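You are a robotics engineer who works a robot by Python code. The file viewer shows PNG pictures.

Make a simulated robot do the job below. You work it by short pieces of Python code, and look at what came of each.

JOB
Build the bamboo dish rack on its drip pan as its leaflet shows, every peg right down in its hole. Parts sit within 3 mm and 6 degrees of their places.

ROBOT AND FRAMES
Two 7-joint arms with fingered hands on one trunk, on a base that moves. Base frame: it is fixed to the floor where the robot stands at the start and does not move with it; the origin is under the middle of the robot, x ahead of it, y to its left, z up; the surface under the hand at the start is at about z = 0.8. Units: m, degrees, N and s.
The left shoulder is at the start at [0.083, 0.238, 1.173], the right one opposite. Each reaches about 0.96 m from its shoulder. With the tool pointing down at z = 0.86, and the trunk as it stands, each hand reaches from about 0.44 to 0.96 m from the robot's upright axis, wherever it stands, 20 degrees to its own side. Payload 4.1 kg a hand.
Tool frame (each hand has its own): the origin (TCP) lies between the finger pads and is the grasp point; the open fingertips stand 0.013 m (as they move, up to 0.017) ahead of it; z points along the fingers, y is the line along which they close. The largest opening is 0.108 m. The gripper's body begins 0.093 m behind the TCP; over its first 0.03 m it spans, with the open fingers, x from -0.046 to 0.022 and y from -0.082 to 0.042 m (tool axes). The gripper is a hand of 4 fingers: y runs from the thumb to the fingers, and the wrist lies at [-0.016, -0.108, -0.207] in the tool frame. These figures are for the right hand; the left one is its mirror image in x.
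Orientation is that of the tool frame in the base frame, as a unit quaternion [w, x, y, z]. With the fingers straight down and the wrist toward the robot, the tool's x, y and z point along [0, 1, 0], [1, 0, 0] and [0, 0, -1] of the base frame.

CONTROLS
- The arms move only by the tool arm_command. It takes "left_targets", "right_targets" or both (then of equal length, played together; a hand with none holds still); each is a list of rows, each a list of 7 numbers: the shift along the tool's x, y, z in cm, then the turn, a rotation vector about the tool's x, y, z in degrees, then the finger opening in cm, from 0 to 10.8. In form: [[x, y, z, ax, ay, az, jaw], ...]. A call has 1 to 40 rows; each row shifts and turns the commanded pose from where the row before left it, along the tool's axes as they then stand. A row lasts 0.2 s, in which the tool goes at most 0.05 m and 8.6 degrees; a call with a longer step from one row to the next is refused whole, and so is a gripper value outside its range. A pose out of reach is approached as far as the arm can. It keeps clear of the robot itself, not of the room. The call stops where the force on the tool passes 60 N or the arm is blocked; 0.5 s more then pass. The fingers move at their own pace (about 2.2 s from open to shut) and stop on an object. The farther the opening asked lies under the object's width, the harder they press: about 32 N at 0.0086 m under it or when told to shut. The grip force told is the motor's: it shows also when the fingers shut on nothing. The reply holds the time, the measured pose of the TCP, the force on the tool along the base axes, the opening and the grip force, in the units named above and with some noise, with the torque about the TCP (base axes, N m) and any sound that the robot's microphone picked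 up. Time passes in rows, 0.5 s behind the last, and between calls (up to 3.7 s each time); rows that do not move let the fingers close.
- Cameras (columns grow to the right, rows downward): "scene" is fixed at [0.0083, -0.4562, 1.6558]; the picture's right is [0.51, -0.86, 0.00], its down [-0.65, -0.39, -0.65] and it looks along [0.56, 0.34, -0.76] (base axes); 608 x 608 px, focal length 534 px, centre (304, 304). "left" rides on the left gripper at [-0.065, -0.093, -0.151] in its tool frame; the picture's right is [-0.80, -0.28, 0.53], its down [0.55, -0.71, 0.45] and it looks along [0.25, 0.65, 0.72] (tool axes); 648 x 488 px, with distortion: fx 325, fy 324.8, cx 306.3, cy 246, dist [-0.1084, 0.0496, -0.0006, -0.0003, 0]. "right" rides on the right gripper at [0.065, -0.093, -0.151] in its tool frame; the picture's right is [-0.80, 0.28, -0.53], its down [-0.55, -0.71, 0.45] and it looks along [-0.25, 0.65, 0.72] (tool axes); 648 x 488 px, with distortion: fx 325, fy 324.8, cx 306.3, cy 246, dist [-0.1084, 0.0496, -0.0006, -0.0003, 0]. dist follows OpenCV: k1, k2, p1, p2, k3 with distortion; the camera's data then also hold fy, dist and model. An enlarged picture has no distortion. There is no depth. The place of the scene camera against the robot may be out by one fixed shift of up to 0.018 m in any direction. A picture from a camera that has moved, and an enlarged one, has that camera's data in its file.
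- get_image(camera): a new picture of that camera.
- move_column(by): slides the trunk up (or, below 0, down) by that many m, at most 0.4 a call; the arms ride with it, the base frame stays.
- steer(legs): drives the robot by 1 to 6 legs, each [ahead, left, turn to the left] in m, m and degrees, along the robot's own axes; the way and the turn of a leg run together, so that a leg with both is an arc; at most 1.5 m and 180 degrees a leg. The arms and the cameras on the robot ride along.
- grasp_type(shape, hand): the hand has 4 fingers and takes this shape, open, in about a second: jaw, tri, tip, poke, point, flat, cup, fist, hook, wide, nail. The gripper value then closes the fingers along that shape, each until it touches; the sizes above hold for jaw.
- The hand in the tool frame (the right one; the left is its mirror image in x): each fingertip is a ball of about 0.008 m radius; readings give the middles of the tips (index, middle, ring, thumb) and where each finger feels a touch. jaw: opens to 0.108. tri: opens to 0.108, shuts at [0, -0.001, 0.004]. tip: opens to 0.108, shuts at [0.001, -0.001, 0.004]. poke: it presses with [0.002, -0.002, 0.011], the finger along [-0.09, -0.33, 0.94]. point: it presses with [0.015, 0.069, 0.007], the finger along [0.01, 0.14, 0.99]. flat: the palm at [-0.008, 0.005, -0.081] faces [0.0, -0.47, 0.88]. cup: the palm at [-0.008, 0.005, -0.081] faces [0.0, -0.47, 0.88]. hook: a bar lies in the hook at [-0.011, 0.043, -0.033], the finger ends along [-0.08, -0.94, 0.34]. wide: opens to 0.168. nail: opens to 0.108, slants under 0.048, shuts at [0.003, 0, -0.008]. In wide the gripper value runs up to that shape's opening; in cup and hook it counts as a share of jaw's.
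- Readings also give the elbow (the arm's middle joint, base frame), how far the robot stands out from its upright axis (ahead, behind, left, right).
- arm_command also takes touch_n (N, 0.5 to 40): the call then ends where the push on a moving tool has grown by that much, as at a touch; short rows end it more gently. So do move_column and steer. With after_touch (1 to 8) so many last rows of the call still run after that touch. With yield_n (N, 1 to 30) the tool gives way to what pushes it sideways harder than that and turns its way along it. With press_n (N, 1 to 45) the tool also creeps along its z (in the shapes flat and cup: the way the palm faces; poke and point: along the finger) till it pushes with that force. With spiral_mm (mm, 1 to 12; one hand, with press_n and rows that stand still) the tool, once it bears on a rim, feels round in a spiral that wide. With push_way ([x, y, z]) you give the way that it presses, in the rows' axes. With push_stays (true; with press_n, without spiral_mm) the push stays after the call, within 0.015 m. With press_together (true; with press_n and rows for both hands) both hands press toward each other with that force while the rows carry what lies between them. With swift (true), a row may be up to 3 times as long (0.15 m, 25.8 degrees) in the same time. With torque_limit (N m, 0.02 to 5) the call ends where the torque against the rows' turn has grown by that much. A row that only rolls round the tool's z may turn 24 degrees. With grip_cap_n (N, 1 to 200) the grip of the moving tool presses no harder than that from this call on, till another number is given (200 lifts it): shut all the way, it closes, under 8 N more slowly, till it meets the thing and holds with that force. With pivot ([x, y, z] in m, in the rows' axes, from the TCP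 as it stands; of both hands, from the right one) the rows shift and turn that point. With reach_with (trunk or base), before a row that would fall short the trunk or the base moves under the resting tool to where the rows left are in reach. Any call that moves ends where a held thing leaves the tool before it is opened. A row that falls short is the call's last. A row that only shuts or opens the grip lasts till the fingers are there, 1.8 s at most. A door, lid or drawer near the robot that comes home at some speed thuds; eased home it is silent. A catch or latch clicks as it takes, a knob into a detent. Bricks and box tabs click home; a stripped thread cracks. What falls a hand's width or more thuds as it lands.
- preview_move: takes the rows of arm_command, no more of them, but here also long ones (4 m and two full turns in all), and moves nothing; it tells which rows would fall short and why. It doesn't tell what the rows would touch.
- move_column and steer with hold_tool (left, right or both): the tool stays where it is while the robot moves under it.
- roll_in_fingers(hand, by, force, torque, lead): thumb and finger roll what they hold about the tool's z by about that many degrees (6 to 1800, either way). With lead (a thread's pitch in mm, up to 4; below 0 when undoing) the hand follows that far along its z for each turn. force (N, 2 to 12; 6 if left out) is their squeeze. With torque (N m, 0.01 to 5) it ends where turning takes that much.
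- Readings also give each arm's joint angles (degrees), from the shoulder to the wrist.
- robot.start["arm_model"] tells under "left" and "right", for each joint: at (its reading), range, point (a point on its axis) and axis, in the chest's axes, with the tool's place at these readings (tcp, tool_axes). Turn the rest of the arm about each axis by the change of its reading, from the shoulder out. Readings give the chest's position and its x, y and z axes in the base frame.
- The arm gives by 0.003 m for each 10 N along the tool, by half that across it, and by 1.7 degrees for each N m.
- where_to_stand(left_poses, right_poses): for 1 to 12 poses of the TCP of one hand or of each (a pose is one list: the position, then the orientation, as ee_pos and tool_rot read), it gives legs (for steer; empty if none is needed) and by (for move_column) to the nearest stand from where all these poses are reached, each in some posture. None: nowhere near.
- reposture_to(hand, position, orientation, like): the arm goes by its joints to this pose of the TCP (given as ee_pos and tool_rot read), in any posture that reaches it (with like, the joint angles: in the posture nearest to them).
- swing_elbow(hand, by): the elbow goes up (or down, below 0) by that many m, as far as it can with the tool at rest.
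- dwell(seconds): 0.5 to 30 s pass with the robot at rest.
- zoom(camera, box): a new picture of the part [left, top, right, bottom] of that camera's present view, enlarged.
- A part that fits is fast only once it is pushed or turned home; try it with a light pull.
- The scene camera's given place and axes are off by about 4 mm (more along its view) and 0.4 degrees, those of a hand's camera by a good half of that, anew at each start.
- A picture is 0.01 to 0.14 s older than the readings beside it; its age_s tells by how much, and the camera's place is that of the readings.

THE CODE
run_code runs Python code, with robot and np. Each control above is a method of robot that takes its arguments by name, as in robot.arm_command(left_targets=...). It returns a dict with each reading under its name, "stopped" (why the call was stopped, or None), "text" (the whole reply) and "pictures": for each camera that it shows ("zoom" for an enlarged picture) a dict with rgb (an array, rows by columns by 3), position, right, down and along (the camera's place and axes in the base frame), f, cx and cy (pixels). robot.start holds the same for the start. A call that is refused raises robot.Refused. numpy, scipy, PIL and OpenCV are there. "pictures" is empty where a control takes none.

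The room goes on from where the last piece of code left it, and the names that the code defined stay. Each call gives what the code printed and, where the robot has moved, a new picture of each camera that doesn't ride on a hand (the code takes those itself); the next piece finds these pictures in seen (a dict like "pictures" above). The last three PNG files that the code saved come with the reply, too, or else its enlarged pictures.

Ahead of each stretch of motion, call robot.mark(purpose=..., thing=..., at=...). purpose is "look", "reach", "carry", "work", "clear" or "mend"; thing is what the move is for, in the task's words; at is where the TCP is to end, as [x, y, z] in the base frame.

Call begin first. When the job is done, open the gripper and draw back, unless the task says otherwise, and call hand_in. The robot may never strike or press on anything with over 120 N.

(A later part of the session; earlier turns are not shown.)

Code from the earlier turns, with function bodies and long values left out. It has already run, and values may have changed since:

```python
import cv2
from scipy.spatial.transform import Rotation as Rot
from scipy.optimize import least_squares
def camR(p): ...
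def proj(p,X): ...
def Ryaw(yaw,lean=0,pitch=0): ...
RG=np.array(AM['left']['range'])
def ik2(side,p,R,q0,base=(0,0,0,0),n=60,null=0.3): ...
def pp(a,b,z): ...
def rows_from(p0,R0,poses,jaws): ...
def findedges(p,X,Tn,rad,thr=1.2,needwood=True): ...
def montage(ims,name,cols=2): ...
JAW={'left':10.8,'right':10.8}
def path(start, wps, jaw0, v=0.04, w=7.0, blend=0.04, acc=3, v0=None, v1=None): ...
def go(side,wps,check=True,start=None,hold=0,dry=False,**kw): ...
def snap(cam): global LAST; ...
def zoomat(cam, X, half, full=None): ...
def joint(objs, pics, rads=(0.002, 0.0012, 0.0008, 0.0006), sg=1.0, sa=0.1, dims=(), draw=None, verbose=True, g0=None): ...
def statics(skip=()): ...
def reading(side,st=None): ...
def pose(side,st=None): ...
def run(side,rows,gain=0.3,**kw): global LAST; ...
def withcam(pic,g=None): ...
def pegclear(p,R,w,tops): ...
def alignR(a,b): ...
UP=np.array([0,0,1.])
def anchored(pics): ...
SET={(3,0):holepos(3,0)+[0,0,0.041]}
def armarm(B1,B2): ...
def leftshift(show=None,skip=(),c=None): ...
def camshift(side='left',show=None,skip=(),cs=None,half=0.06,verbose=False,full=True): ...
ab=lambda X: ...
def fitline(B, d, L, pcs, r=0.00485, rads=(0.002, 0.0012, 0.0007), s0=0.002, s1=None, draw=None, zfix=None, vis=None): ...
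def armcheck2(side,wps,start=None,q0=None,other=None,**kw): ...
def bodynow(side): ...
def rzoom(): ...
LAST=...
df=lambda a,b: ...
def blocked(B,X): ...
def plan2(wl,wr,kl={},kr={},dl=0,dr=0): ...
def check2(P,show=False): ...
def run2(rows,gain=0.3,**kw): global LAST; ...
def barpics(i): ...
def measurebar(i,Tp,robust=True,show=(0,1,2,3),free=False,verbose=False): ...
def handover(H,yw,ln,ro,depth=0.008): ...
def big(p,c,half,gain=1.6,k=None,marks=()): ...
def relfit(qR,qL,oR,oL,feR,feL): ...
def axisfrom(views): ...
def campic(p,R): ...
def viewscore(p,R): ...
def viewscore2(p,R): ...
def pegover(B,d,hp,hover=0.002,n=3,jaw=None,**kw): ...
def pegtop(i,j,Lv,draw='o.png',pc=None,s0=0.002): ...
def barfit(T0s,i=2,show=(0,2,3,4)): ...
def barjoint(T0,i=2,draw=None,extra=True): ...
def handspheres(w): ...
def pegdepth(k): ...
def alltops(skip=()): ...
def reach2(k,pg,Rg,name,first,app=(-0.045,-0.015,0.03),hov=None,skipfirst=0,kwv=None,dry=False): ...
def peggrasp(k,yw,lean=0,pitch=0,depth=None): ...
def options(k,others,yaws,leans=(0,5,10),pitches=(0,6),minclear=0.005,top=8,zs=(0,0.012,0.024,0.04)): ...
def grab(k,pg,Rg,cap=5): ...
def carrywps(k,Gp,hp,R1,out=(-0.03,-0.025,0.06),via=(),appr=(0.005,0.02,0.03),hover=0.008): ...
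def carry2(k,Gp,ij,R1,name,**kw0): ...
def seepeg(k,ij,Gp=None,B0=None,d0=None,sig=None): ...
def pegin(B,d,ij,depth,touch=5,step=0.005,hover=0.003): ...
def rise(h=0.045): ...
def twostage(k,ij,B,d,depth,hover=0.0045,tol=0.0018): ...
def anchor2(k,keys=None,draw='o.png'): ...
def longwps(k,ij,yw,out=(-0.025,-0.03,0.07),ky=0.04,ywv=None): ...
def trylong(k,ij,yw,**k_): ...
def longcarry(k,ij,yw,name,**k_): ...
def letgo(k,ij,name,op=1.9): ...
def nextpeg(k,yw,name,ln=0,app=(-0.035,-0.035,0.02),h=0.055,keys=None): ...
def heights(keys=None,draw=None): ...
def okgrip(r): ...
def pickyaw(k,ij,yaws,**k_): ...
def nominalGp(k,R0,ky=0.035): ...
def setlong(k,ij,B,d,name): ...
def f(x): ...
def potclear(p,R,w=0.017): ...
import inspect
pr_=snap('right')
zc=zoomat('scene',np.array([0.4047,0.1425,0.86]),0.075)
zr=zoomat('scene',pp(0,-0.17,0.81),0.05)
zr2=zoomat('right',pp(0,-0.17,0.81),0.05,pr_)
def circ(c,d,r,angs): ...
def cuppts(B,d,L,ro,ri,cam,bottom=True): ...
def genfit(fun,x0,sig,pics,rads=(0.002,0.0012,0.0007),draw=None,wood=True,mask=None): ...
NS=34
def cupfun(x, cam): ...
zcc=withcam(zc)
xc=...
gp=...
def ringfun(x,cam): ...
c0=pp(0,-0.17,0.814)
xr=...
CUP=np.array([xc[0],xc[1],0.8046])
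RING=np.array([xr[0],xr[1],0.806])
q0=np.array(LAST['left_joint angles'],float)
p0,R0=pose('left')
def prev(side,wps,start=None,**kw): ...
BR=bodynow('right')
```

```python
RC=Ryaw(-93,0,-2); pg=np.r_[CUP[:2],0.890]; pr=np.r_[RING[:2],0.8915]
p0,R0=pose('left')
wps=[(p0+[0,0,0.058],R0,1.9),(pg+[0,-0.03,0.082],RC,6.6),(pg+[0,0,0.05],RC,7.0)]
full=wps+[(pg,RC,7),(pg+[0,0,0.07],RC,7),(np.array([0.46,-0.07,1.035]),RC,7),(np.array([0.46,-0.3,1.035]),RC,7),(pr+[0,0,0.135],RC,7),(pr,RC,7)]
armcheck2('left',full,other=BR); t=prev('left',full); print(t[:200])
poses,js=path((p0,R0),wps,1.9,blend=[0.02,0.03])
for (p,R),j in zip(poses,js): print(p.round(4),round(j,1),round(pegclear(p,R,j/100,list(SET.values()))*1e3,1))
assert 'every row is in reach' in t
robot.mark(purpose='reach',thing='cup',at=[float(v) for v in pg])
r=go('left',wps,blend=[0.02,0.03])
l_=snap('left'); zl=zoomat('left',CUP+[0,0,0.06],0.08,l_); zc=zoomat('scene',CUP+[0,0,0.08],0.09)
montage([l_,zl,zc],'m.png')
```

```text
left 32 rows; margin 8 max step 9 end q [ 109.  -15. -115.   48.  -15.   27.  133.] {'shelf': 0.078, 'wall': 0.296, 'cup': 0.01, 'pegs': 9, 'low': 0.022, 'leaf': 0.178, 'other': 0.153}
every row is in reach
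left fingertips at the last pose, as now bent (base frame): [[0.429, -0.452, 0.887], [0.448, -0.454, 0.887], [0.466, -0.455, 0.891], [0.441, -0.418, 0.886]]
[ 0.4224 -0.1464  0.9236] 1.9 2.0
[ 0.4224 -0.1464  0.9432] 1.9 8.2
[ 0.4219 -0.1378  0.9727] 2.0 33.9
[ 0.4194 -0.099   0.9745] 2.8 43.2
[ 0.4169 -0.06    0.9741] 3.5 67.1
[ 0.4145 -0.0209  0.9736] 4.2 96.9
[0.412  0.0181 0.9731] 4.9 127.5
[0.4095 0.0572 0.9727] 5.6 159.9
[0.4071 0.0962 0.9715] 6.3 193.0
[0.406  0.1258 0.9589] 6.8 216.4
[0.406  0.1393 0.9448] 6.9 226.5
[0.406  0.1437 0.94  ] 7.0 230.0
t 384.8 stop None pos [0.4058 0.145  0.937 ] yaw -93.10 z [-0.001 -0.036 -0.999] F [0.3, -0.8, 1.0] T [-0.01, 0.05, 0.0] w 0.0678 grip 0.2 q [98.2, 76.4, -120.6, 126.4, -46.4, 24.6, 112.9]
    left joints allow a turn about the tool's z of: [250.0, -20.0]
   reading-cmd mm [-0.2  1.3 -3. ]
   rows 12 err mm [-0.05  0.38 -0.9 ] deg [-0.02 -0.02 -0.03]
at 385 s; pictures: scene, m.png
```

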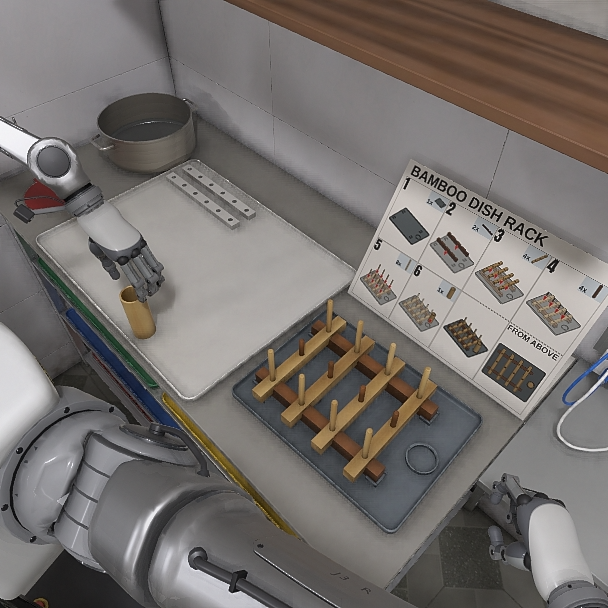

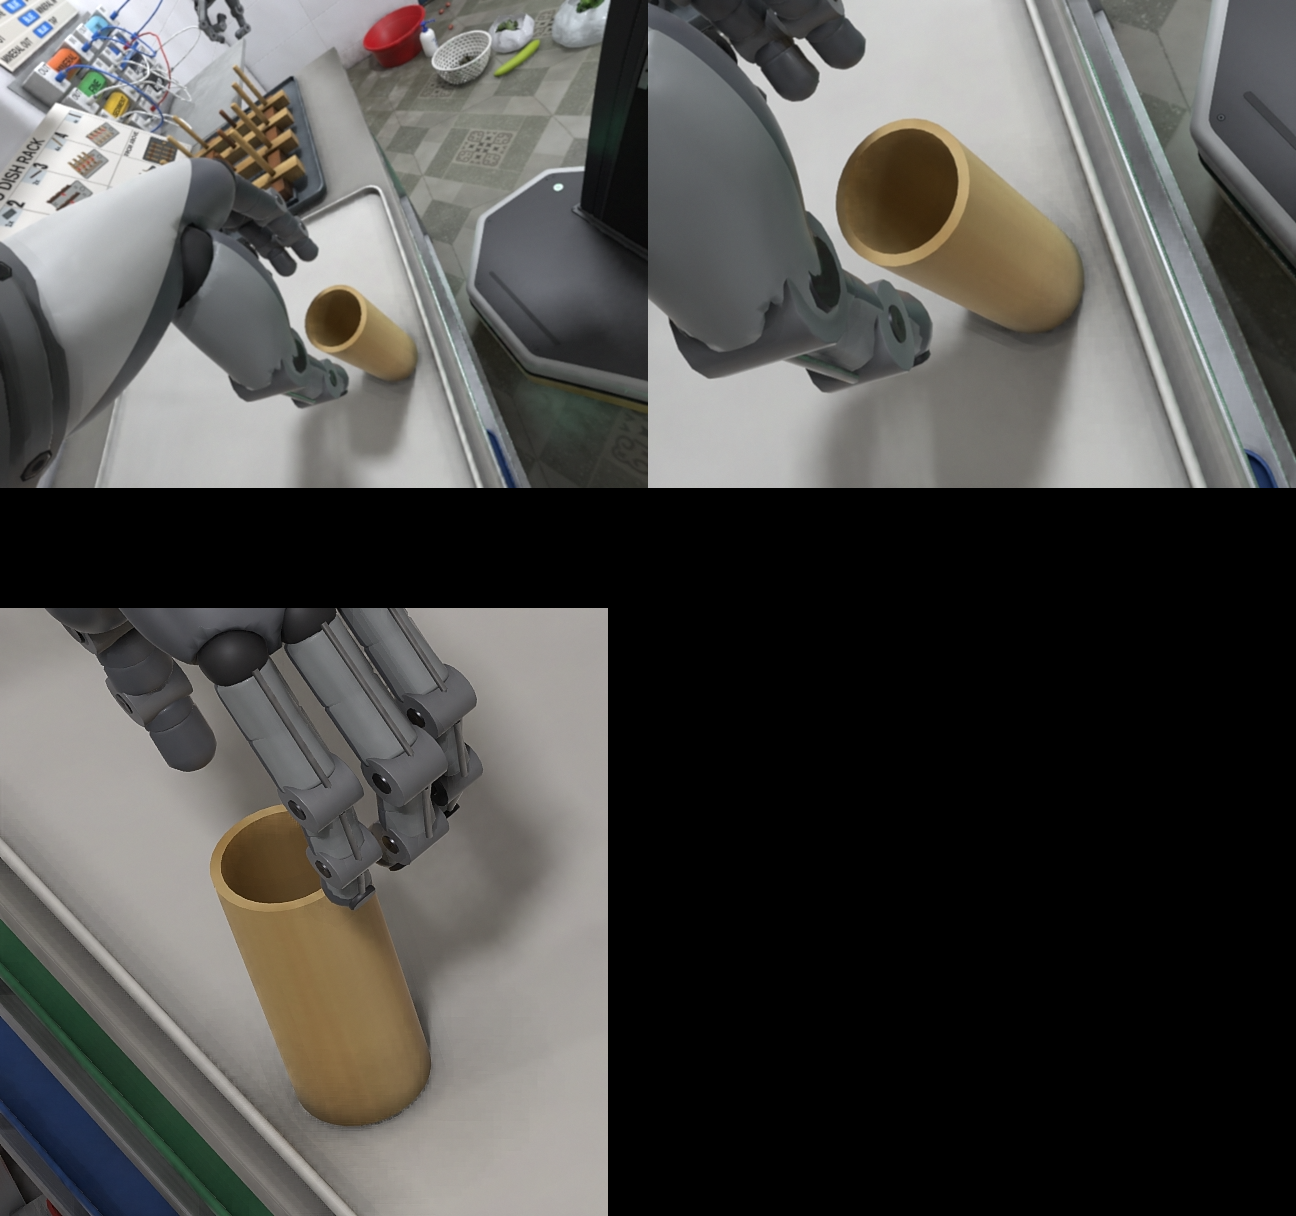

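```python
zlc=withcam(zl)
x1=genfit(cupfun,xc,[0.004,0.004,0.004,1e-5,1e-5,0.0007,0.0001,0.0002],[zlc],rads=(0.004,0.002,0.0012,0.0007),draw='c.png')
print(l_.keys())
# tool pose that belongs to this picture
Rcam=camR(l_); 
print(LAST['left_ee_pos'],[ (k,v) for k,v in LAST.items() if 'left' in k and ('tip' in k or 'touch' in k)])
def toolof(pic):
    # tool pose from the camera data of a hand picture (left)
    Rt=np.array([[-0.80,-0.28,0.53],[0.55,-0.71,0.45],[0.25,0.65,0.72]]).T
    return Rt
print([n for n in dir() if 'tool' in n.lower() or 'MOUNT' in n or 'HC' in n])
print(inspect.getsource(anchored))
```

```text
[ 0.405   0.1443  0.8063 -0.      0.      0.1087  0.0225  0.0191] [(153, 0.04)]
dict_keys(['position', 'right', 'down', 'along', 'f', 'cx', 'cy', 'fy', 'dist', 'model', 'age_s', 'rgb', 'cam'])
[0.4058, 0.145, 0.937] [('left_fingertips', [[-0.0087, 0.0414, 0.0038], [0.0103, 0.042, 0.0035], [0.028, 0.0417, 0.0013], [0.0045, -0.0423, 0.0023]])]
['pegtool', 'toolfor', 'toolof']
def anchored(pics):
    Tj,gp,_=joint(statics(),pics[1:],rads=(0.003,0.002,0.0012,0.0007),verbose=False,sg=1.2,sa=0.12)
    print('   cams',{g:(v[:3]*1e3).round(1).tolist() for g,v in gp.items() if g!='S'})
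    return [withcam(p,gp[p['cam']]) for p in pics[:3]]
at 385 s; pictures: c.png
```

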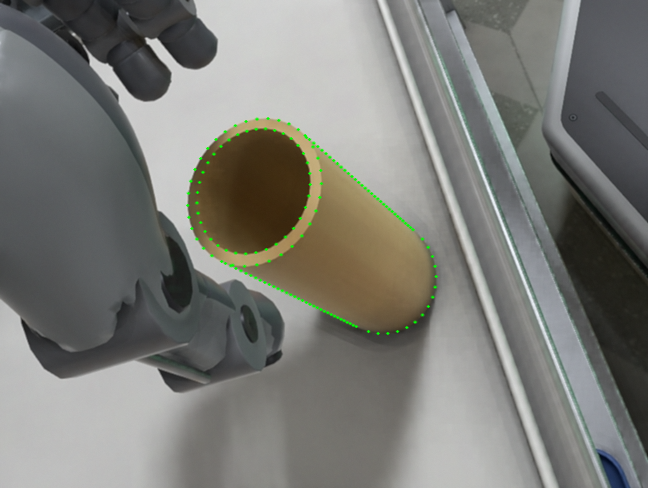

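```python
pm,Rm=reading('left'); tcp_pic=np.array(l_['position'])-Rm@np.array([-0.065,-0.093,-0.151]); print('tcp from picture',tcp_pic.round(4),'reading',pm,'est',pose('left')[0].round(4))
rel_=np.r_[x1[:2],x1[2]+0.0854]-pm      # where the TCP is to go, relative to now
print('rel',rel_.round(4))
p0,R0=pose('left'); tgt=p0+rel_-RC@np.array([0.0008,0.0007,0])
r=go('left',[(tgt,RC,6.0)],v=0.025,acc=2)
r=run('left',[[0,0,0,0,0,0,3.5],[0,0,0,0,0,0,3.5]],grip_cap_n=10)
print(r['text'][:1200])
l_=snap('left'); zl=zoomat('left',CUP+[0,0,0.06],0.08,l_); zc=zoomat('scene',CUP+[0,0,0.07],0.08)
montage([zl,zc],'m.png')
```

```text
tcp from picture [0.4068 0.1447 0.9384] reading [0.4058 0.145  0.937 ] est [0.4059 0.1441 0.9391]
rel [-0.0008 -0.0007 -0.0453]
t 385.9 stop None pos [0.4028 0.144  0.8928] yaw -93.10 z [-0.003 -0.036 -0.999] F [0.4, 0.4, 0.3] T [-0.03, -0.02, 0.02] w 0.0594 grip 0.2 q [92.8, 73.0, -121.7, 124.8, -48.6, 19.6, 111.1]
    left joints allow a turn about the tool's z of: [250.0, -20.0]
   reading-cmd mm [-1.6 -0.2 -1. ]
   rows 4 err mm [-0.48 -0.06 -0.29] deg [-0.02  0.02 -0.03]
t 387.2 stop None pos [0.4033 0.144  0.8924] yaw -93.10 z [-0.003 -0.036 -0.999] F [0.3, -0.5, 0.0] T [0.0, -0.05, -0.01] w 0.0403 grip 9.9 q [92.7, 73.0, -121.7, 124.7, -48.6, 19.7, 111.0]
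    left_mean force: [-0.01, -0.08, 0.08]
    left_touch: [[-0.0083, 0.0212, 0.0039], [0.0081, 0.0214, 0.0036], -, [0.0011, -0.021, 0.0038]]
    right_mean force: [0.16, -0.05, -0.09]
    left joints allow a turn about the tool's z of: [250.0, -20.0]
   reading-cmd mm [-0.6 -0.1 -1.1]
time: 387.2
left_ee_pos: [0.4033, 0.144, 0.8924]
left_tool_rot: [0.018, 0.999, -0.027, -0.001]
left_contact_force: [0.3, -0.5, 0.0]
left_mean force: [-0.01, -0.08, 0.08]
left_wrist_torque: [0.0, -0.05, -0.01]
left_gripper_width: 0.0403
left_finger_force: 9.9
left_shape: jaw
left_fingertips: [[-0.0086, 0.0267, 0.0036], [0.0099, 0.0265, 0.0039], [0.0279, 0.0228, 0.0012], [0.0016, -0.0271, 0.0031]]
left_touch: [[-0.0083, 0.0212, 0.0039], [0.0081, 0.0214, 0.0036], -, [0.0011, -0.021, 0.0038]]
left_joint angles: [92.7, 73.0, -121.7, 124.7, -48.6, 19.7, 111.0]
left_elbow: [0.3297, 0.5222, 1.2768]
right_ee_pos: [0.3571, -0.5502, 0.9168]
right_tool_rot: [0.02, 0.508, 0.813, 0.283]
right_contact_force: [-0.4, -0.6, 0.0]
right_mean force: [0.16, -0.05, -0.09]
right_wrist_torque: [0.01, 0.0, 0.05]
right_gripper_width: 0.0265
right_finger_force: 0.1
right_shape: nail
right_fingertips: [[0.0017, 0.0206, -0.0074], [-0.0091, -0.0042, -0.0518], [-0.0269, -0.0066, -0.0602], [0.0, -0.0211, -0.0092]]
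right_joint angles: [30.3, 117.4, -85.8, 97.6, -141.9, -56.1, -121.1]
right_elbow: [0.0658, -0.5918, 1.3227]
left joints allow a turn about the tool's z of: [250.0, -20.0]
trunk travel left (down, up): [
at 387 s; pictures: scene, m.png
```

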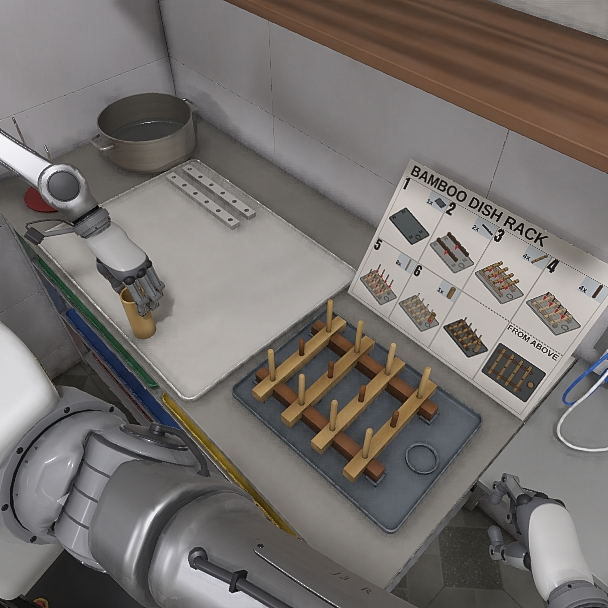

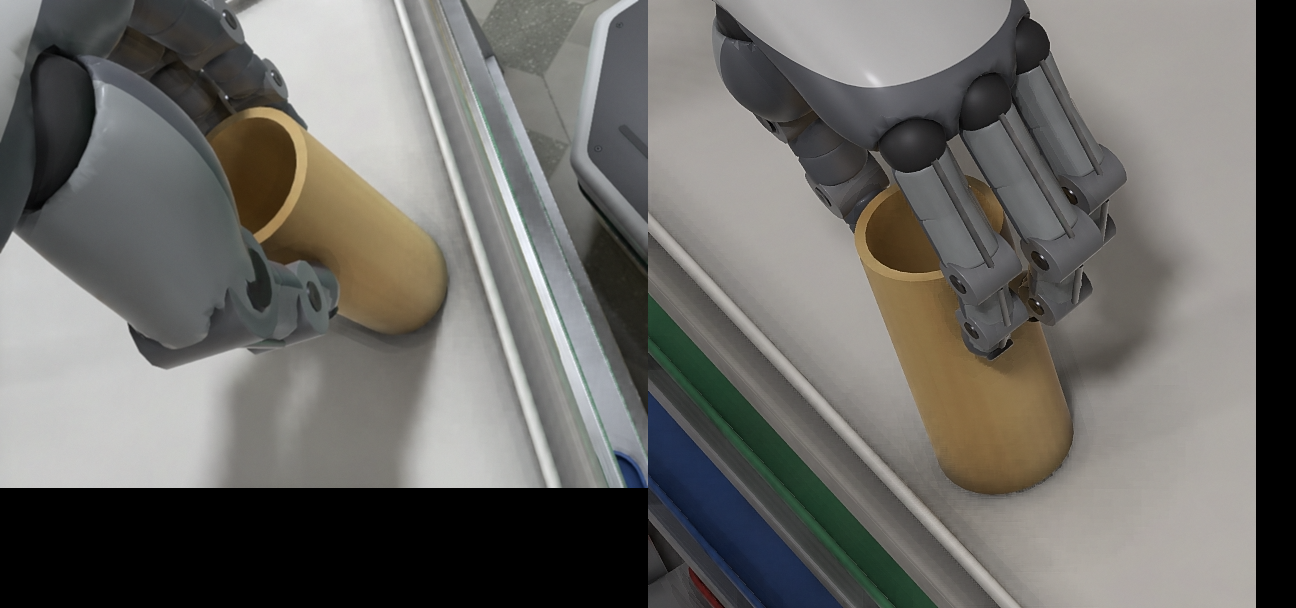

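```python
p0,R0=pose('left'); ph=np.r_[RING[:2],0.9135]
wps=[(p0+[0,0,0.07],RC,3.5),(np.array([0.455,-0.04,1.04]),RC,3.5),(np.array([0.462,-0.30,1.04]),RC,3.5),(ph+[0,-0.002,0.122],RC,3.5),(ph,RC,3.5)]
kw=dict(v=0.038,blend=[0.04,0.05,0.05,0.035],acc=3)
poses,js=path((p0,R0),wps,3.5,**kw)
def cupclear(p):
    b=p-[0,0,0.087]; return min(np.hypot(max(0,np.linalg.norm(b[:2]-t[:2])-0.0275),max(0,b[2]-t[2])) for t in SET.values())
print([round(cupclear(p)*1e3) for p,R in poses]); print([round(pegclear(p,R,0.042,list(SET.values()))*1e3) for p,R in poses])
armcheck2('left',wps,other=BR,**kw); go('left',wps,dry=True,**kw)
```

```text
[269, 269, 265, 241, 208, 175, 142, 111, 80, 51, 29, 26, 38, 36, 48, 47, 54, 51, 63, 52, 38, 38, 37, 37]
[237, 239, 241, 223, 196, 172, 151, 133, 118, 106, 102, 105, 105, 111, 112, 116, 111, 114, 114, 97, 75, 52, 37, 32]
left 24 rows; margin 9 max step 8 end q [ 112.  -14. -115.   50.  -13.   27.  132.] {'shelf': 0.072, 'wall': 0.296, 'cup': 0.0, 'pegs': 9, 'low': 0.044, 'leaf': 0.188, 'other': 0.164}
24 every row is in reach
left fingertips at the last pose, as now bent (base frame): [[0.429, -0.463, 0.909], [0.448, -0.463, 0.909], [0.467, -0.459, 0.912], [0.443, -0.409, 0.908]]
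at 387 s; pictures: scene
```

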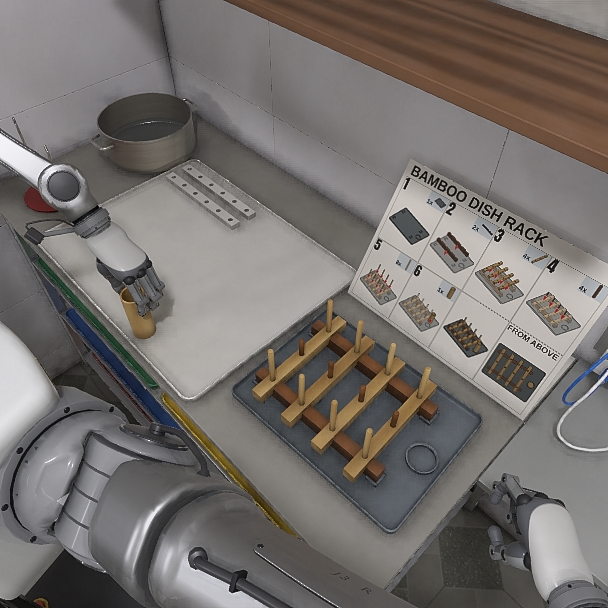

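```python
wps[-1]=(ph+[0,0,0.002],RC,3.5)
robot.mark(purpose='carry',thing='cup',at=[float(RING[0]),float(RING[1]),0.893])
r=go('left',wps,**kw)
print([l for l in r['text'].split('\n') if 'sound' in l or 'left_touch' in l])
l_=snap('left'); r_=snap('right'); cc=RING+[0,0,0.06]
zl=zoomat('left',cc,0.08,l_); zs=zoomat('scene',cc,0.075); zr=zoomat('right',cc,0.08,r_)
montage([zs,zr,zl,r_],'m.png')
```

```text
t 392.9 stop None pos [ 0.4391 -0.4356  0.914 ] yaw -93.10 z [-0.003 -0.036 -0.999] F [-0.9, 0.3, -1.0] T [-0.01, 0.04, -0.02] w 0.0394 grip 9.5 q [106.1, -13.0, -104.0, 47.4, -35.9, 32.0, 143.8]
    left_touch: [[-0.008, 0.0213, 0.0033], [0.008, 0.0209, 0.0037], -, [0.0015, -0.0216, 0.0029]]
    left joints allow a turn about the tool's z of: [10.0, 0.0]
   reading-cmd mm [ 0.4  0.3 -1.5]
   rows 24 err mm [ 0.12  0.09 -0.45] deg [-0.02  0.02 -0.03]
['left_touch: [[-0.008, 0.0213, 0.0033], [0.008, 0.0209, 0.0037], -, [0.0015, -0.0216, 0.0029]]']
at 393 s; pictures: scene, m.png
```

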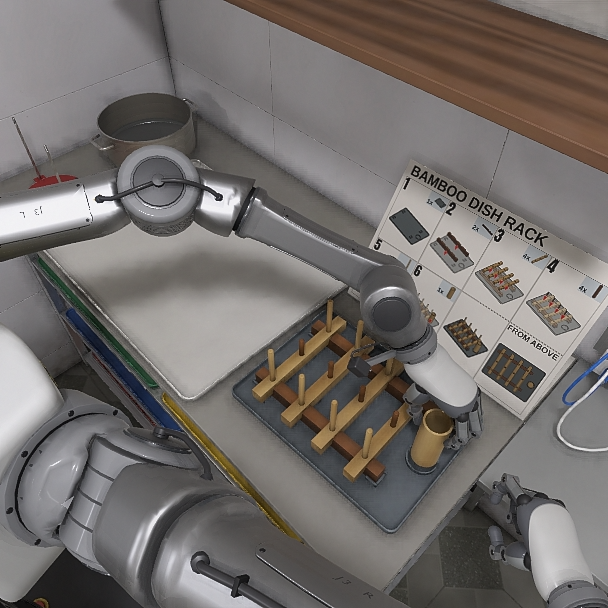

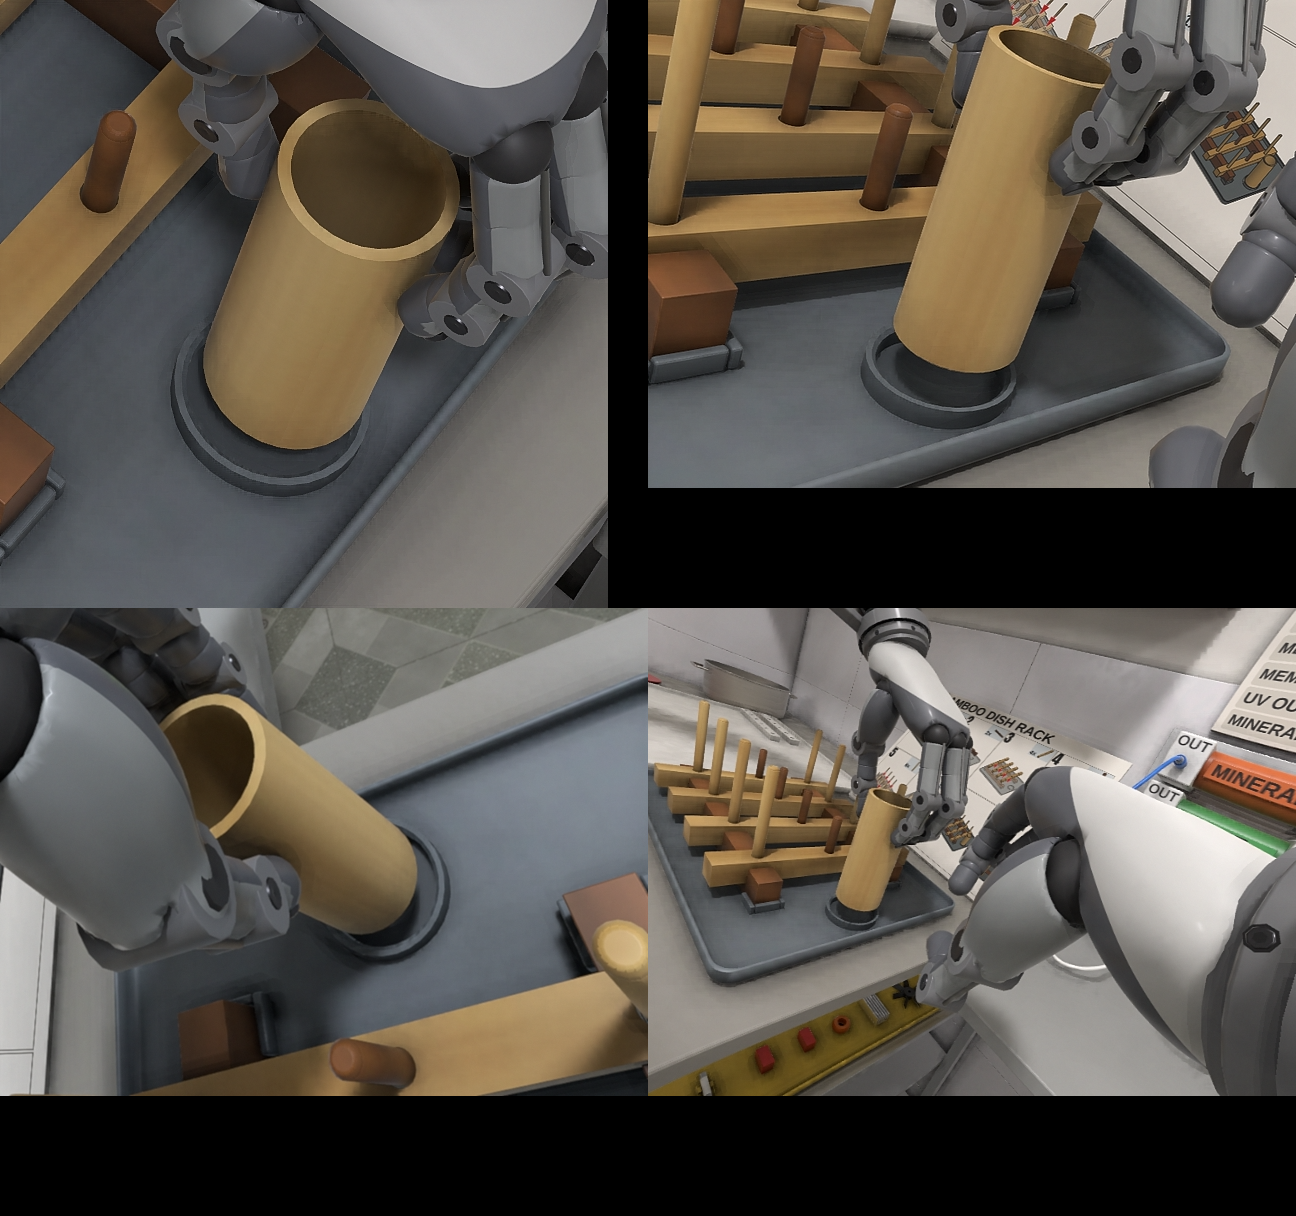

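```python
def cupmeasure(x0,draw='c.png',low=False):
    l_=snap('left'); r_=snap('right'); cc=RING+[0,0,0.06]
    zl=zoomat('left',cc,0.08,l_); zs=zoomat('scene',cc,0.075); zr=zoomat('right',cc,0.08,r_)
    Tj,gp,_=joint(statics(),[zoomat('right',pp(-0.06,-0.1,0.83),0.07,r_),zoomat('right',pp(0,0.0,0.83),0.13,r_),zr,zl,zoomat('left',pp(-0.06,-0.11,0.83),0.06,l_)],rads=(0.003,0.002,0.0012,0.0007),verbose=False,sg=1.5,sa=0.12)
    print({g:(v[:3]*1e3).round(1).tolist() for g,v in gp.items()})
    pcs=[withcam(zs),withcam(zr,gp['R']),withcam(zl,gp['L'])]
    def cm(j,X,x):
        m=np.ones(len(X),bool)
        if low: m[-15:]=False; m&=X[:,2]>0.816
        return m
    x=genfit(cupfun,x0,[0.004,0.004,0.004,0.03,0.03,0.0007,0.0002,0.0002],pcs,rads=(0.003,0.002,0.0012,0.0007),draw=draw,mask=cm)
    return x,pcs
x0=xc.copy(); x0[:3]=[0.439,-0.436,0.828]
x2,pcs=cupmeasure(x0)
# ring in the same corrected pictures (only its visible parts)
def rmask(j,X,x):
    cam=pcs[j]['position']; ok=np.ones(len(X),bool)
    for s in np.linspace(0,0.45,120):
        P=X+(cam-X)*s; ok&=~((np.linalg.norm(P[:,:2]-x2[:2],axis=1)<0.024)&(P[:,2]>x2[2]-0.001)&(P[:,2]<x2[2]+0.11))
    return ok
xr2=genfit(ringfun,xr,[0.002,0.002,0.001,0.0001,0.0001],pcs,rads=(0.001,0.0006),draw='g.png',wood=False,mask=rmask)
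print('cup bottom - ring top mm',((x2[:3]-xr2[:3])*1e3).round(2),'tilt',np.degrees(x2[3:5]).round(2))
```

```text
{'L': [-0.5, 0.4, 1.7], 'R': [0.2, 1.1, -0.7], 'S': [0.0, 0.0, 0.0]}
[ 0.4392 -0.4372  0.8275  0.0133 -0.0105  0.1089  0.0225  0.019 ] [(143, 0.12), (129, 0.04), (100, 0.17)]
[ 0.4387 -0.4359  0.8136  0.0269  0.0233] [(65, 0.12), (63, 0.06), (61, 0.21)]
cup bottom - ring top mm [ 0.56 -1.26 13.92] tilt [ 0.76 -0.6 ]
at 393 s; pictures: c.png, g.png
```

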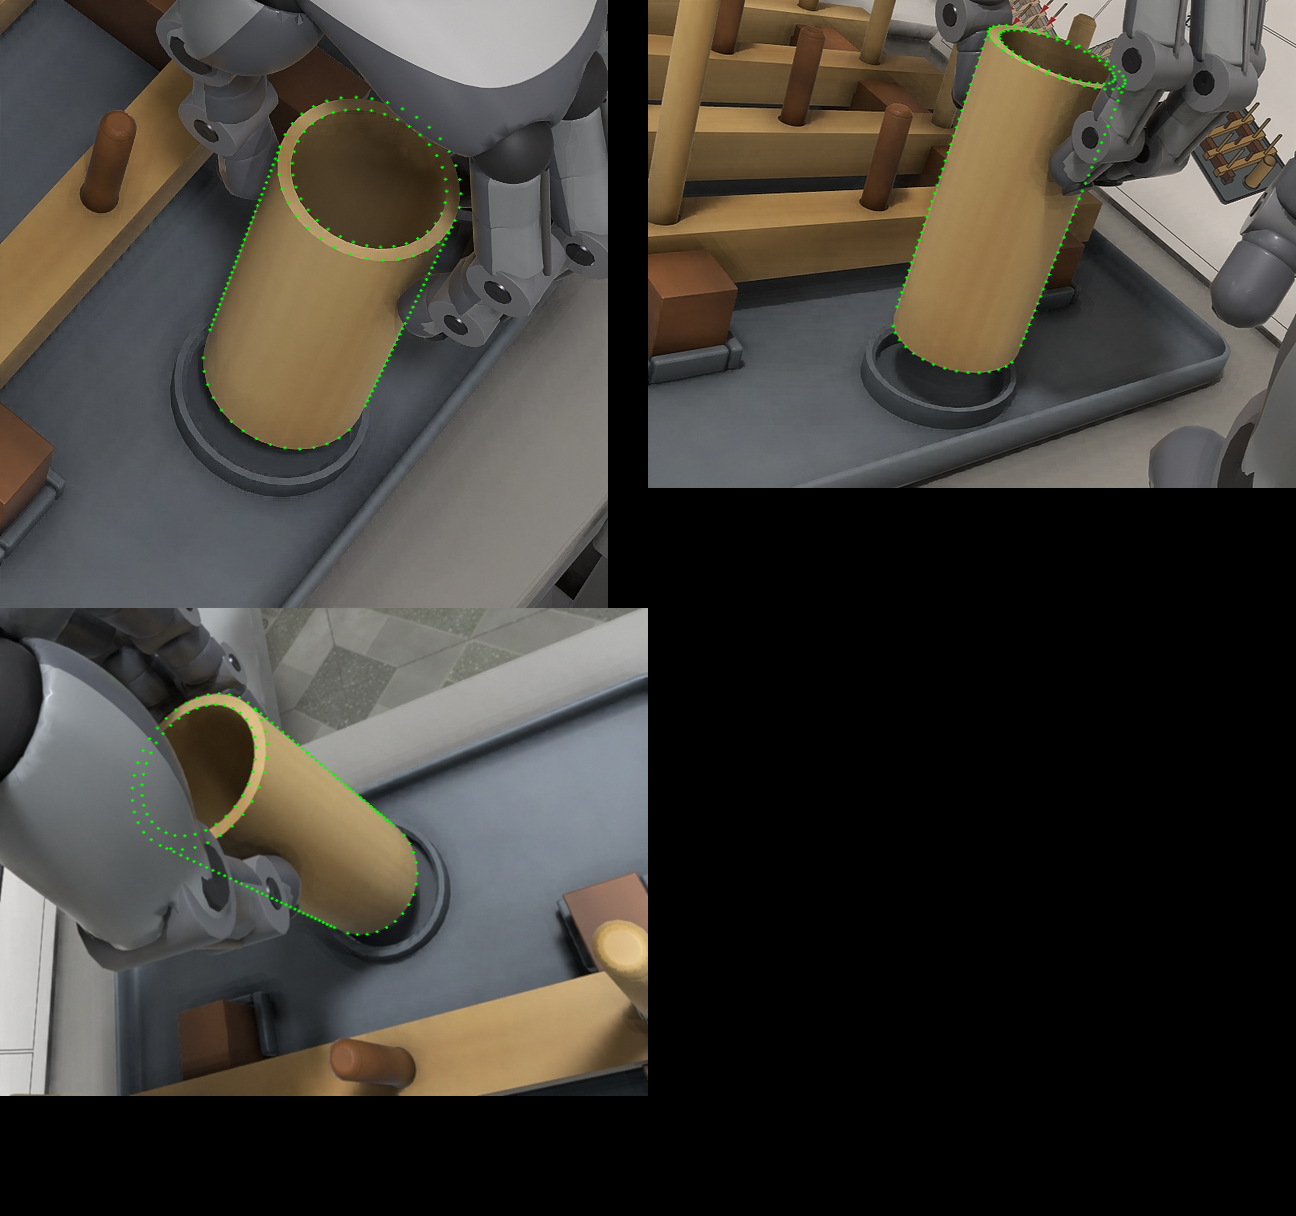

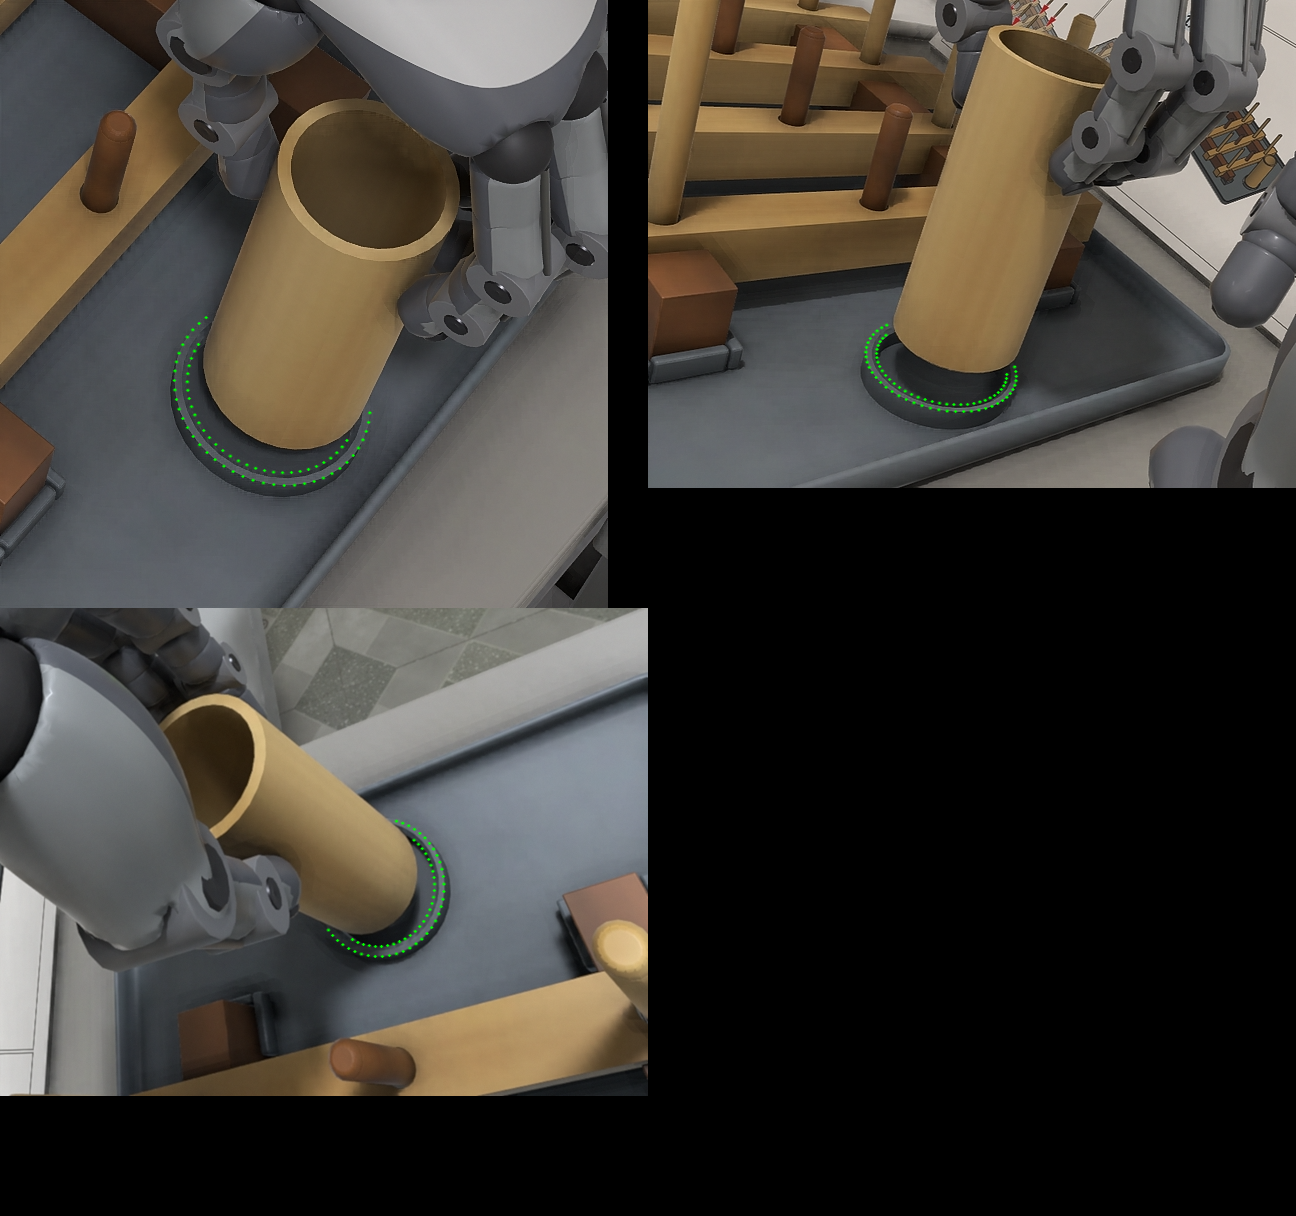

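```python
p0,R0=pose('left'); d=np.array([x2[3],x2[4],1.]); d/=np.linalg.norm(d); Q=alignR(d,UP)
arm=d*0.0865; b0=p0-arm; db=xr2[:3]-x2[:3]     # bottom to ring top
R1=Q@R0; pT=b0+db+Q@arm     # TCP with the cup's bottom level with the ring's top
poses=[]
for s,h in ((0.35,0.011),(0.8,0.007),(1,0.004),(1,0.0015),(1,-0.001),(1,-0.0035),(1,-0.0055),(1,-0.007),(1,-0.008),(1,-0.009),(1,-0.010)):
    poses.append((np.r_[p0[:2]+(pT[:2]-p0[:2])*s,pT[2]+h],Rot.from_rotvec(s*Rot.from_matrix(Q).as_rotvec()).as_matrix()@R0))
rows=rows_from(p0,R0,poses,[3.5]*len(poses)); print(robot.preview_move(left_targets=rows)['text'][:100]); print(p0,pT)
assert 'every row is in reach' in robot.preview_move(left_targets=rows)['text']
r=run('left',rows,touch_n=2.5)
print([l for l in r['text'].split('\n') if 'sound' in l])
x0=x2.copy(); x0[:3]=[*xr2[:2],x2[2]+(reading('left')[0][2]-0.914)]; x0[3:5]=0
x3,pcs=cupmeasure(x0,low=True)
print('cup bottom - ring top mm',((x3[:3]-xr2[:3])*1e3).round(2),'tilt',np.degrees(x3[3:5]).round(2),'top z',x3[2]+x3[5])
```

```text
every row is in reach
left fingertips at the last pose, as now bent (base frame): [[0.428, -0.459, 0
[ 0.4388 -0.4358  0.9151] [ 0.4371 -0.4336  0.9011]
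t 395.7 stop stopped in row 11 (left hand): the force on the tool changed by as much as was asked; the commanded pose now lies on the row's line, as far along as the tool got pos [ 0.4373 -0.4338  0.8932] yaw -92.99 z [ 0.009 -0.042 -0.999] F [-1.0, -1.1, 1.6] T [0.04, -0.03, -0.01] w 0.0383 grip 9.7 q [104.4, -13.1, -105.4, 48.5, -37.0, 29.2, 143.6]
    left_touch: [[-0.0091, 0.0219, 0.0043], [0.0082, 0.0194, 0.0045], -, [0.0007, -0.0222, 0.0029]]
    left joints allow a turn about the tool's z of: [10.0, 0.0]
    stopped in row 11 (left hand): the force on the tool changed by as much as was asked; the commanded pose now lies on the row's line, as far along as the tool got
   reading-cmd mm [ 0.2 -0.2  2.1]
[]
{'L': [-0.9, -0.1, 0.7], 'R': [0.1, 1.3, -0.4], 'S': [0.0, 0.0, 0.0]}
[ 0.4387 -0.435   0.8068  0.0059  0.0065  0.1089  0.0225  0.0191] [(116, 0.03), (106, 0.05), (77, 0.17)]
cup bottom - ring top mm [ 0.09  0.92 -6.74] tilt [0.34 0.37] top z 0.9157275444487372
at 396 s; pictures: scene, c.png
```

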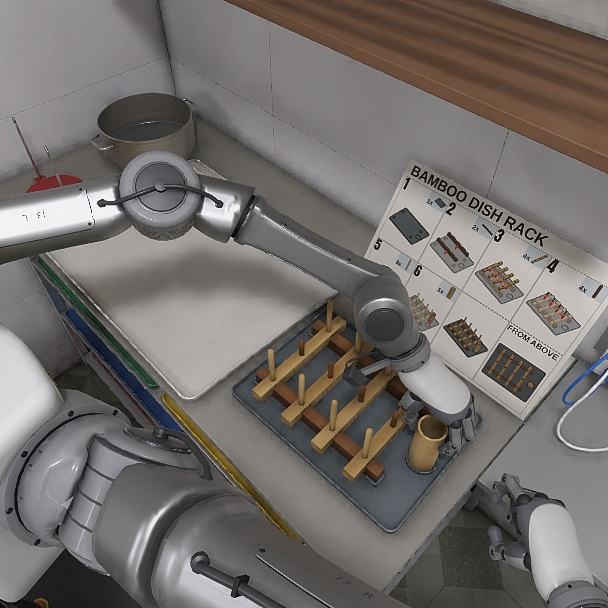

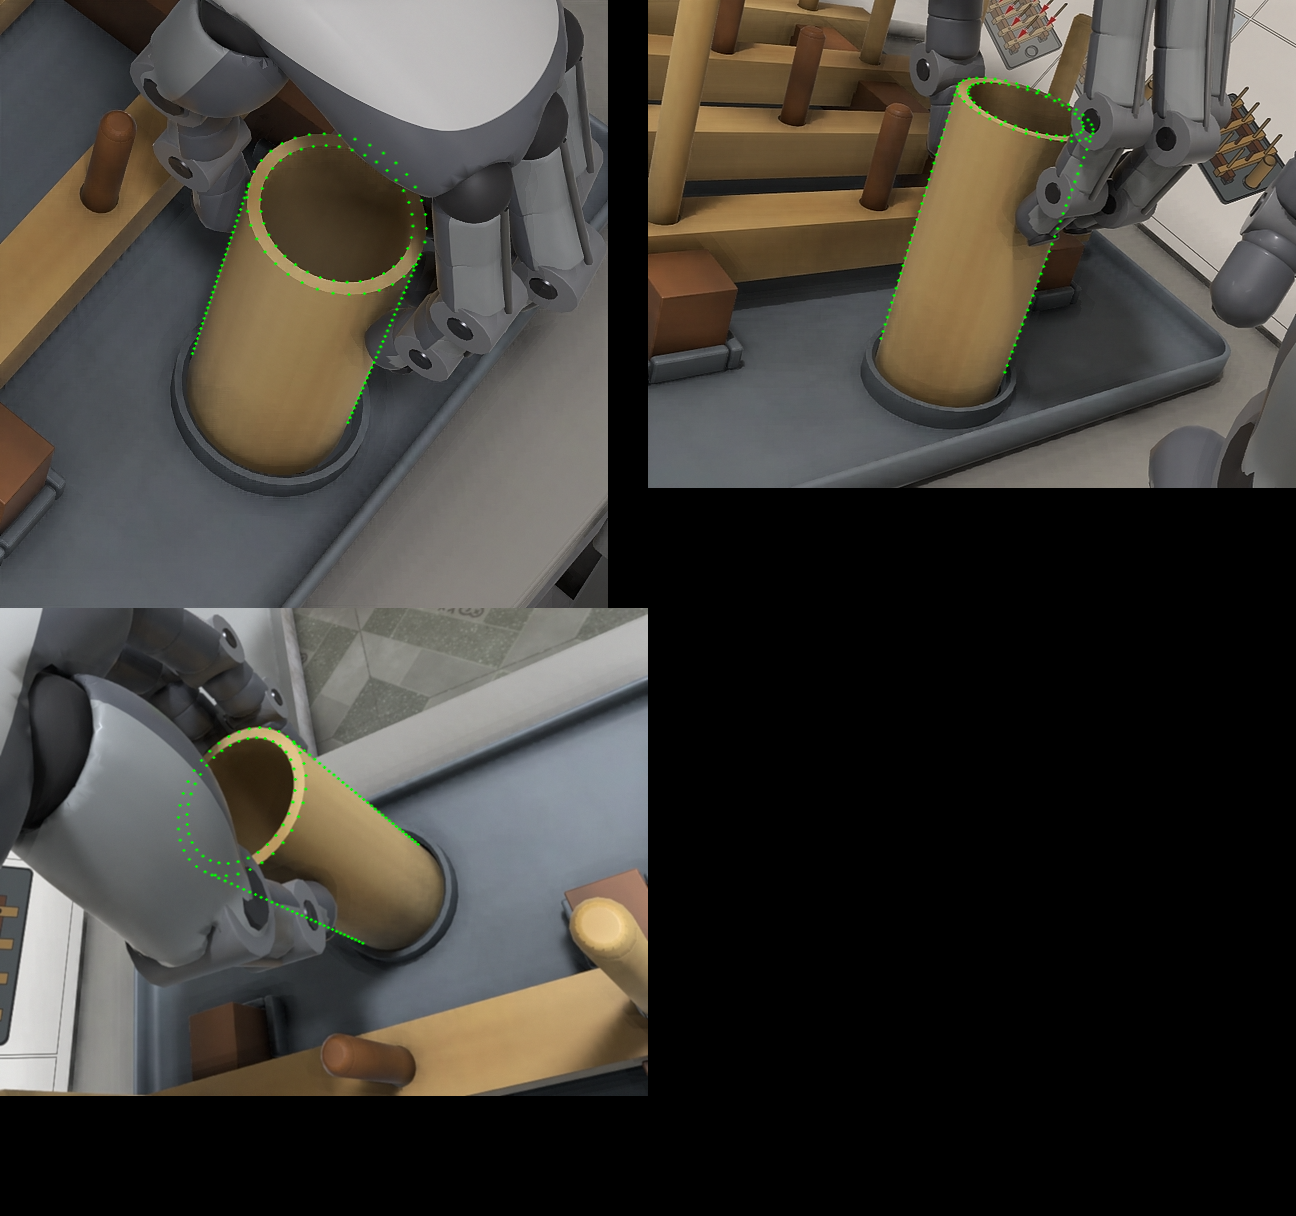

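```python
p0,R0=pose('left'); pR,RR=pose('right'); JW=JAW['left']; JAW['left']=6.2
wl=[(p0+[0,0,0.085],R0,6.2),(np.array([0.47,-0.30,1.02]),RC,7.0),(np.array([0.47,0.06,1.02]),RC,8.0)]
wr=[(pR+[-0.04,-0.02,0.05],RR,8.0)]
P=plan2(wl,wr,kl=dict(v=0.04,blend=[0.03,0.06]),kr=dict(v=0.015,acc=2),dr=3)
rowsB=check2(P); JAW['left']=JW
tops=list(SET.values())
print([round(pegclear(p,R,j/100,tops)*1e3) for (p,R),j in zip(P['left'][0],P['left'][1])])
def cupgap(p,R,w):
    Sx,Sr=handspheres(w); X=p+Sx@R.T
    return (np.hypot(np.maximum(0,np.linalg.norm(X[:,:2]-x3[:2],axis=1)-0.0225),np.maximum(0,X[:,2]-0.916))-Sr).min()
print([round(cupgap(p,R,j/100)*1e3) for (p,R),j in zip(P['left'][0],P['left'][1])], round(pegclear(p0,R0,0.062,tops)*1e3))
```

```text
left margin 9 step 8 [ 106.   65. -111.  115.  -39.   33.  122.] {'shelf': 0.09, 'wall': 0.301, 'cup': 0.144, 'pegs': 9, 'low': 0.031, 'leaf': 0.184}
right margin 20 step 5 [  -9.  127.  -61.   96. -129.  -72. -127.] {'shelf': 0.278, 'wall': 0.358, 'cup': 0.473, 'pegs': 9, 'low': 0.037, 'leaf': 0.234}
arm-arm [0.07, 0.07, 0.07, 0.1, 0.14, 0.18, 0.22, 0.25, 0.26, 0.27, 0.29, 0.31, 0.33, 0.33, 0.33, 0.33, 0.33, 0.33]
18 every row is in reach
left fingertips at the last pose, as now bent (base frame): [[0.459, 0.035, 1.016], [0.479, 0.034, 1.016], [0.497, 0.039, 1.019], [0.473, 0.088, 1.015]]
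right fingertips at the last pose, as now bent (base frame): [[0.331, -0.564, 0.984], [0.302, -0.6, 1.005], [0.306, -0.62, 1.007], [0.298, -0.58, 0.964]]
[15, 29, 58, 72, 80, 79, 91, 93, 95, 90, 94, 86, 90, 106, 131, 156, 171, 177]
[8, 8, 27, 56, 68, 84, 107, 135, 165, 196, 229, 263, 297, 333, 369, 399, 418, 424] 12
at 396 s; pictures: scene
```

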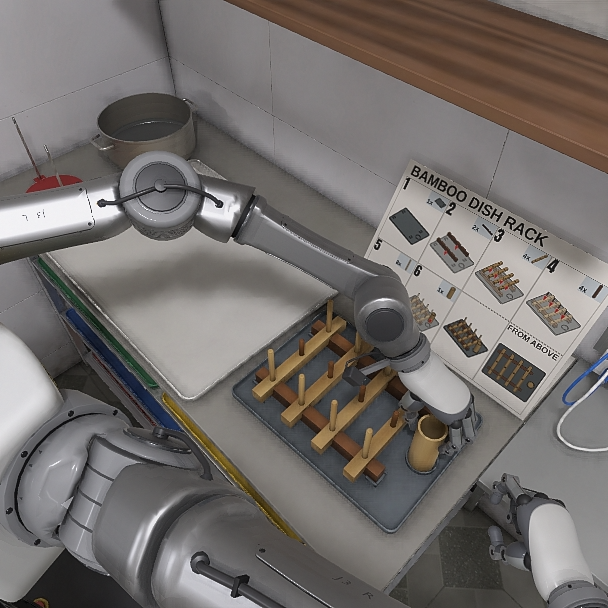

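```python
best=None
JAW['left']=6.2
P=plan2(wl,[(pR+[0.0,-0.045,0.05],RR,8.0)],kl=dict(v=0.04,blend=[0.03,0.06]),kr=dict(v=0.015,acc=2),dr=3)
rowsB=check2(P); JAW['left']=JW
assert 'every row is in reach' in robot.preview_move(**rowsB)['text']
robot.mark(purpose='clear',thing='cup',at=[0.47,0.06,1.02])
r=run('left',[[0,0,0,0,0,0,6.2]])
print(r.get('left_touch'),r['left_gripper_width'])
assert r['left_gripper_width']>0.056 and not r.get('left_touch')
r=run2(rowsB)
```

```text
left margin 9 step 8 [ 106.   65. -111.  115.  -39.   33.  122.] {'shelf': 0.09, 'wall': 0.301, 'cup': 0.144, 'pegs': 9, 'low': 0.031, 'leaf': 0.184}
right margin 22 step 5 [ -18.  125.  -48.   88. -130.  -71. -121.] {'shelf': 0.255, 'wall': 0.346, 'cup': 0.473, 'pegs': 9, 'low': 0.037, 'leaf': 0.234}
arm-arm [0.07, 0.07, 0.07, 0.1, 0.14, 0.18, 0.23, 0.25, 0.26, 0.27, 0.29, 0.31, 0.33, 0.33, 0.33, 0.33, 0.33, 0.33]
18 every row is in reach
left fingertips at the last pose, as now bent (base frame): [[0.459, 0.035, 1.016], [0.479, 0.034, 1.016], [0.497, 0.039, 1.019], [0.473, 0.088, 1.015]]
right fingertips at the last pose, as now bent (base frame): [[0.371, -0.589, 0.984], [0.343, -0.625, 1.005], [0.346, -0.645, 1.007], [0.338, -0.605, 0.964]]
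t 397.4 stop None pos [ 0.4374 -0.432   0.8928] yaw -92.99 z [ 0.009 -0.042 -0.999] F [0.0, -0.2, -0.2] T [-0.01, -0.01, 0.0] w 0.0616 grip 0.1 q [104.3, -13.1, -105.4, 48.5, -37.1, 29.1, 143.6]
    left_mean force: [-0.04, -0.29, 0.62]
    right_mean force: [-0.21, -0.07, -0.13]
    left joints allow a turn about the tool's z of: [10.0, 0.0]
   reading-cmd mm [ 0.1  1.8 -0.4]
None 0.0616
left pos [0.4689 0.059  1.0176] reading-cmd mm [-1.1 -1.5 -2.3] F [0.2, 0.2, -0.6] w 0.0787 q [100.1, 65.4, -102.7, 114.7, -46.9, 36.0, 129.9] touch None
right pos [ 0.3585 -0.5955  0.9676] reading-cmd mm [ 1.5 -0.1  0.8] F [-0.1, -0.2, 0.9] w 0.0775 q [30.1, 121.5, -82.3, 91.8, -146.2, -62.1, -111.4] touch None
t 402.0 stop None []
at 402 s; pictures: scene
```

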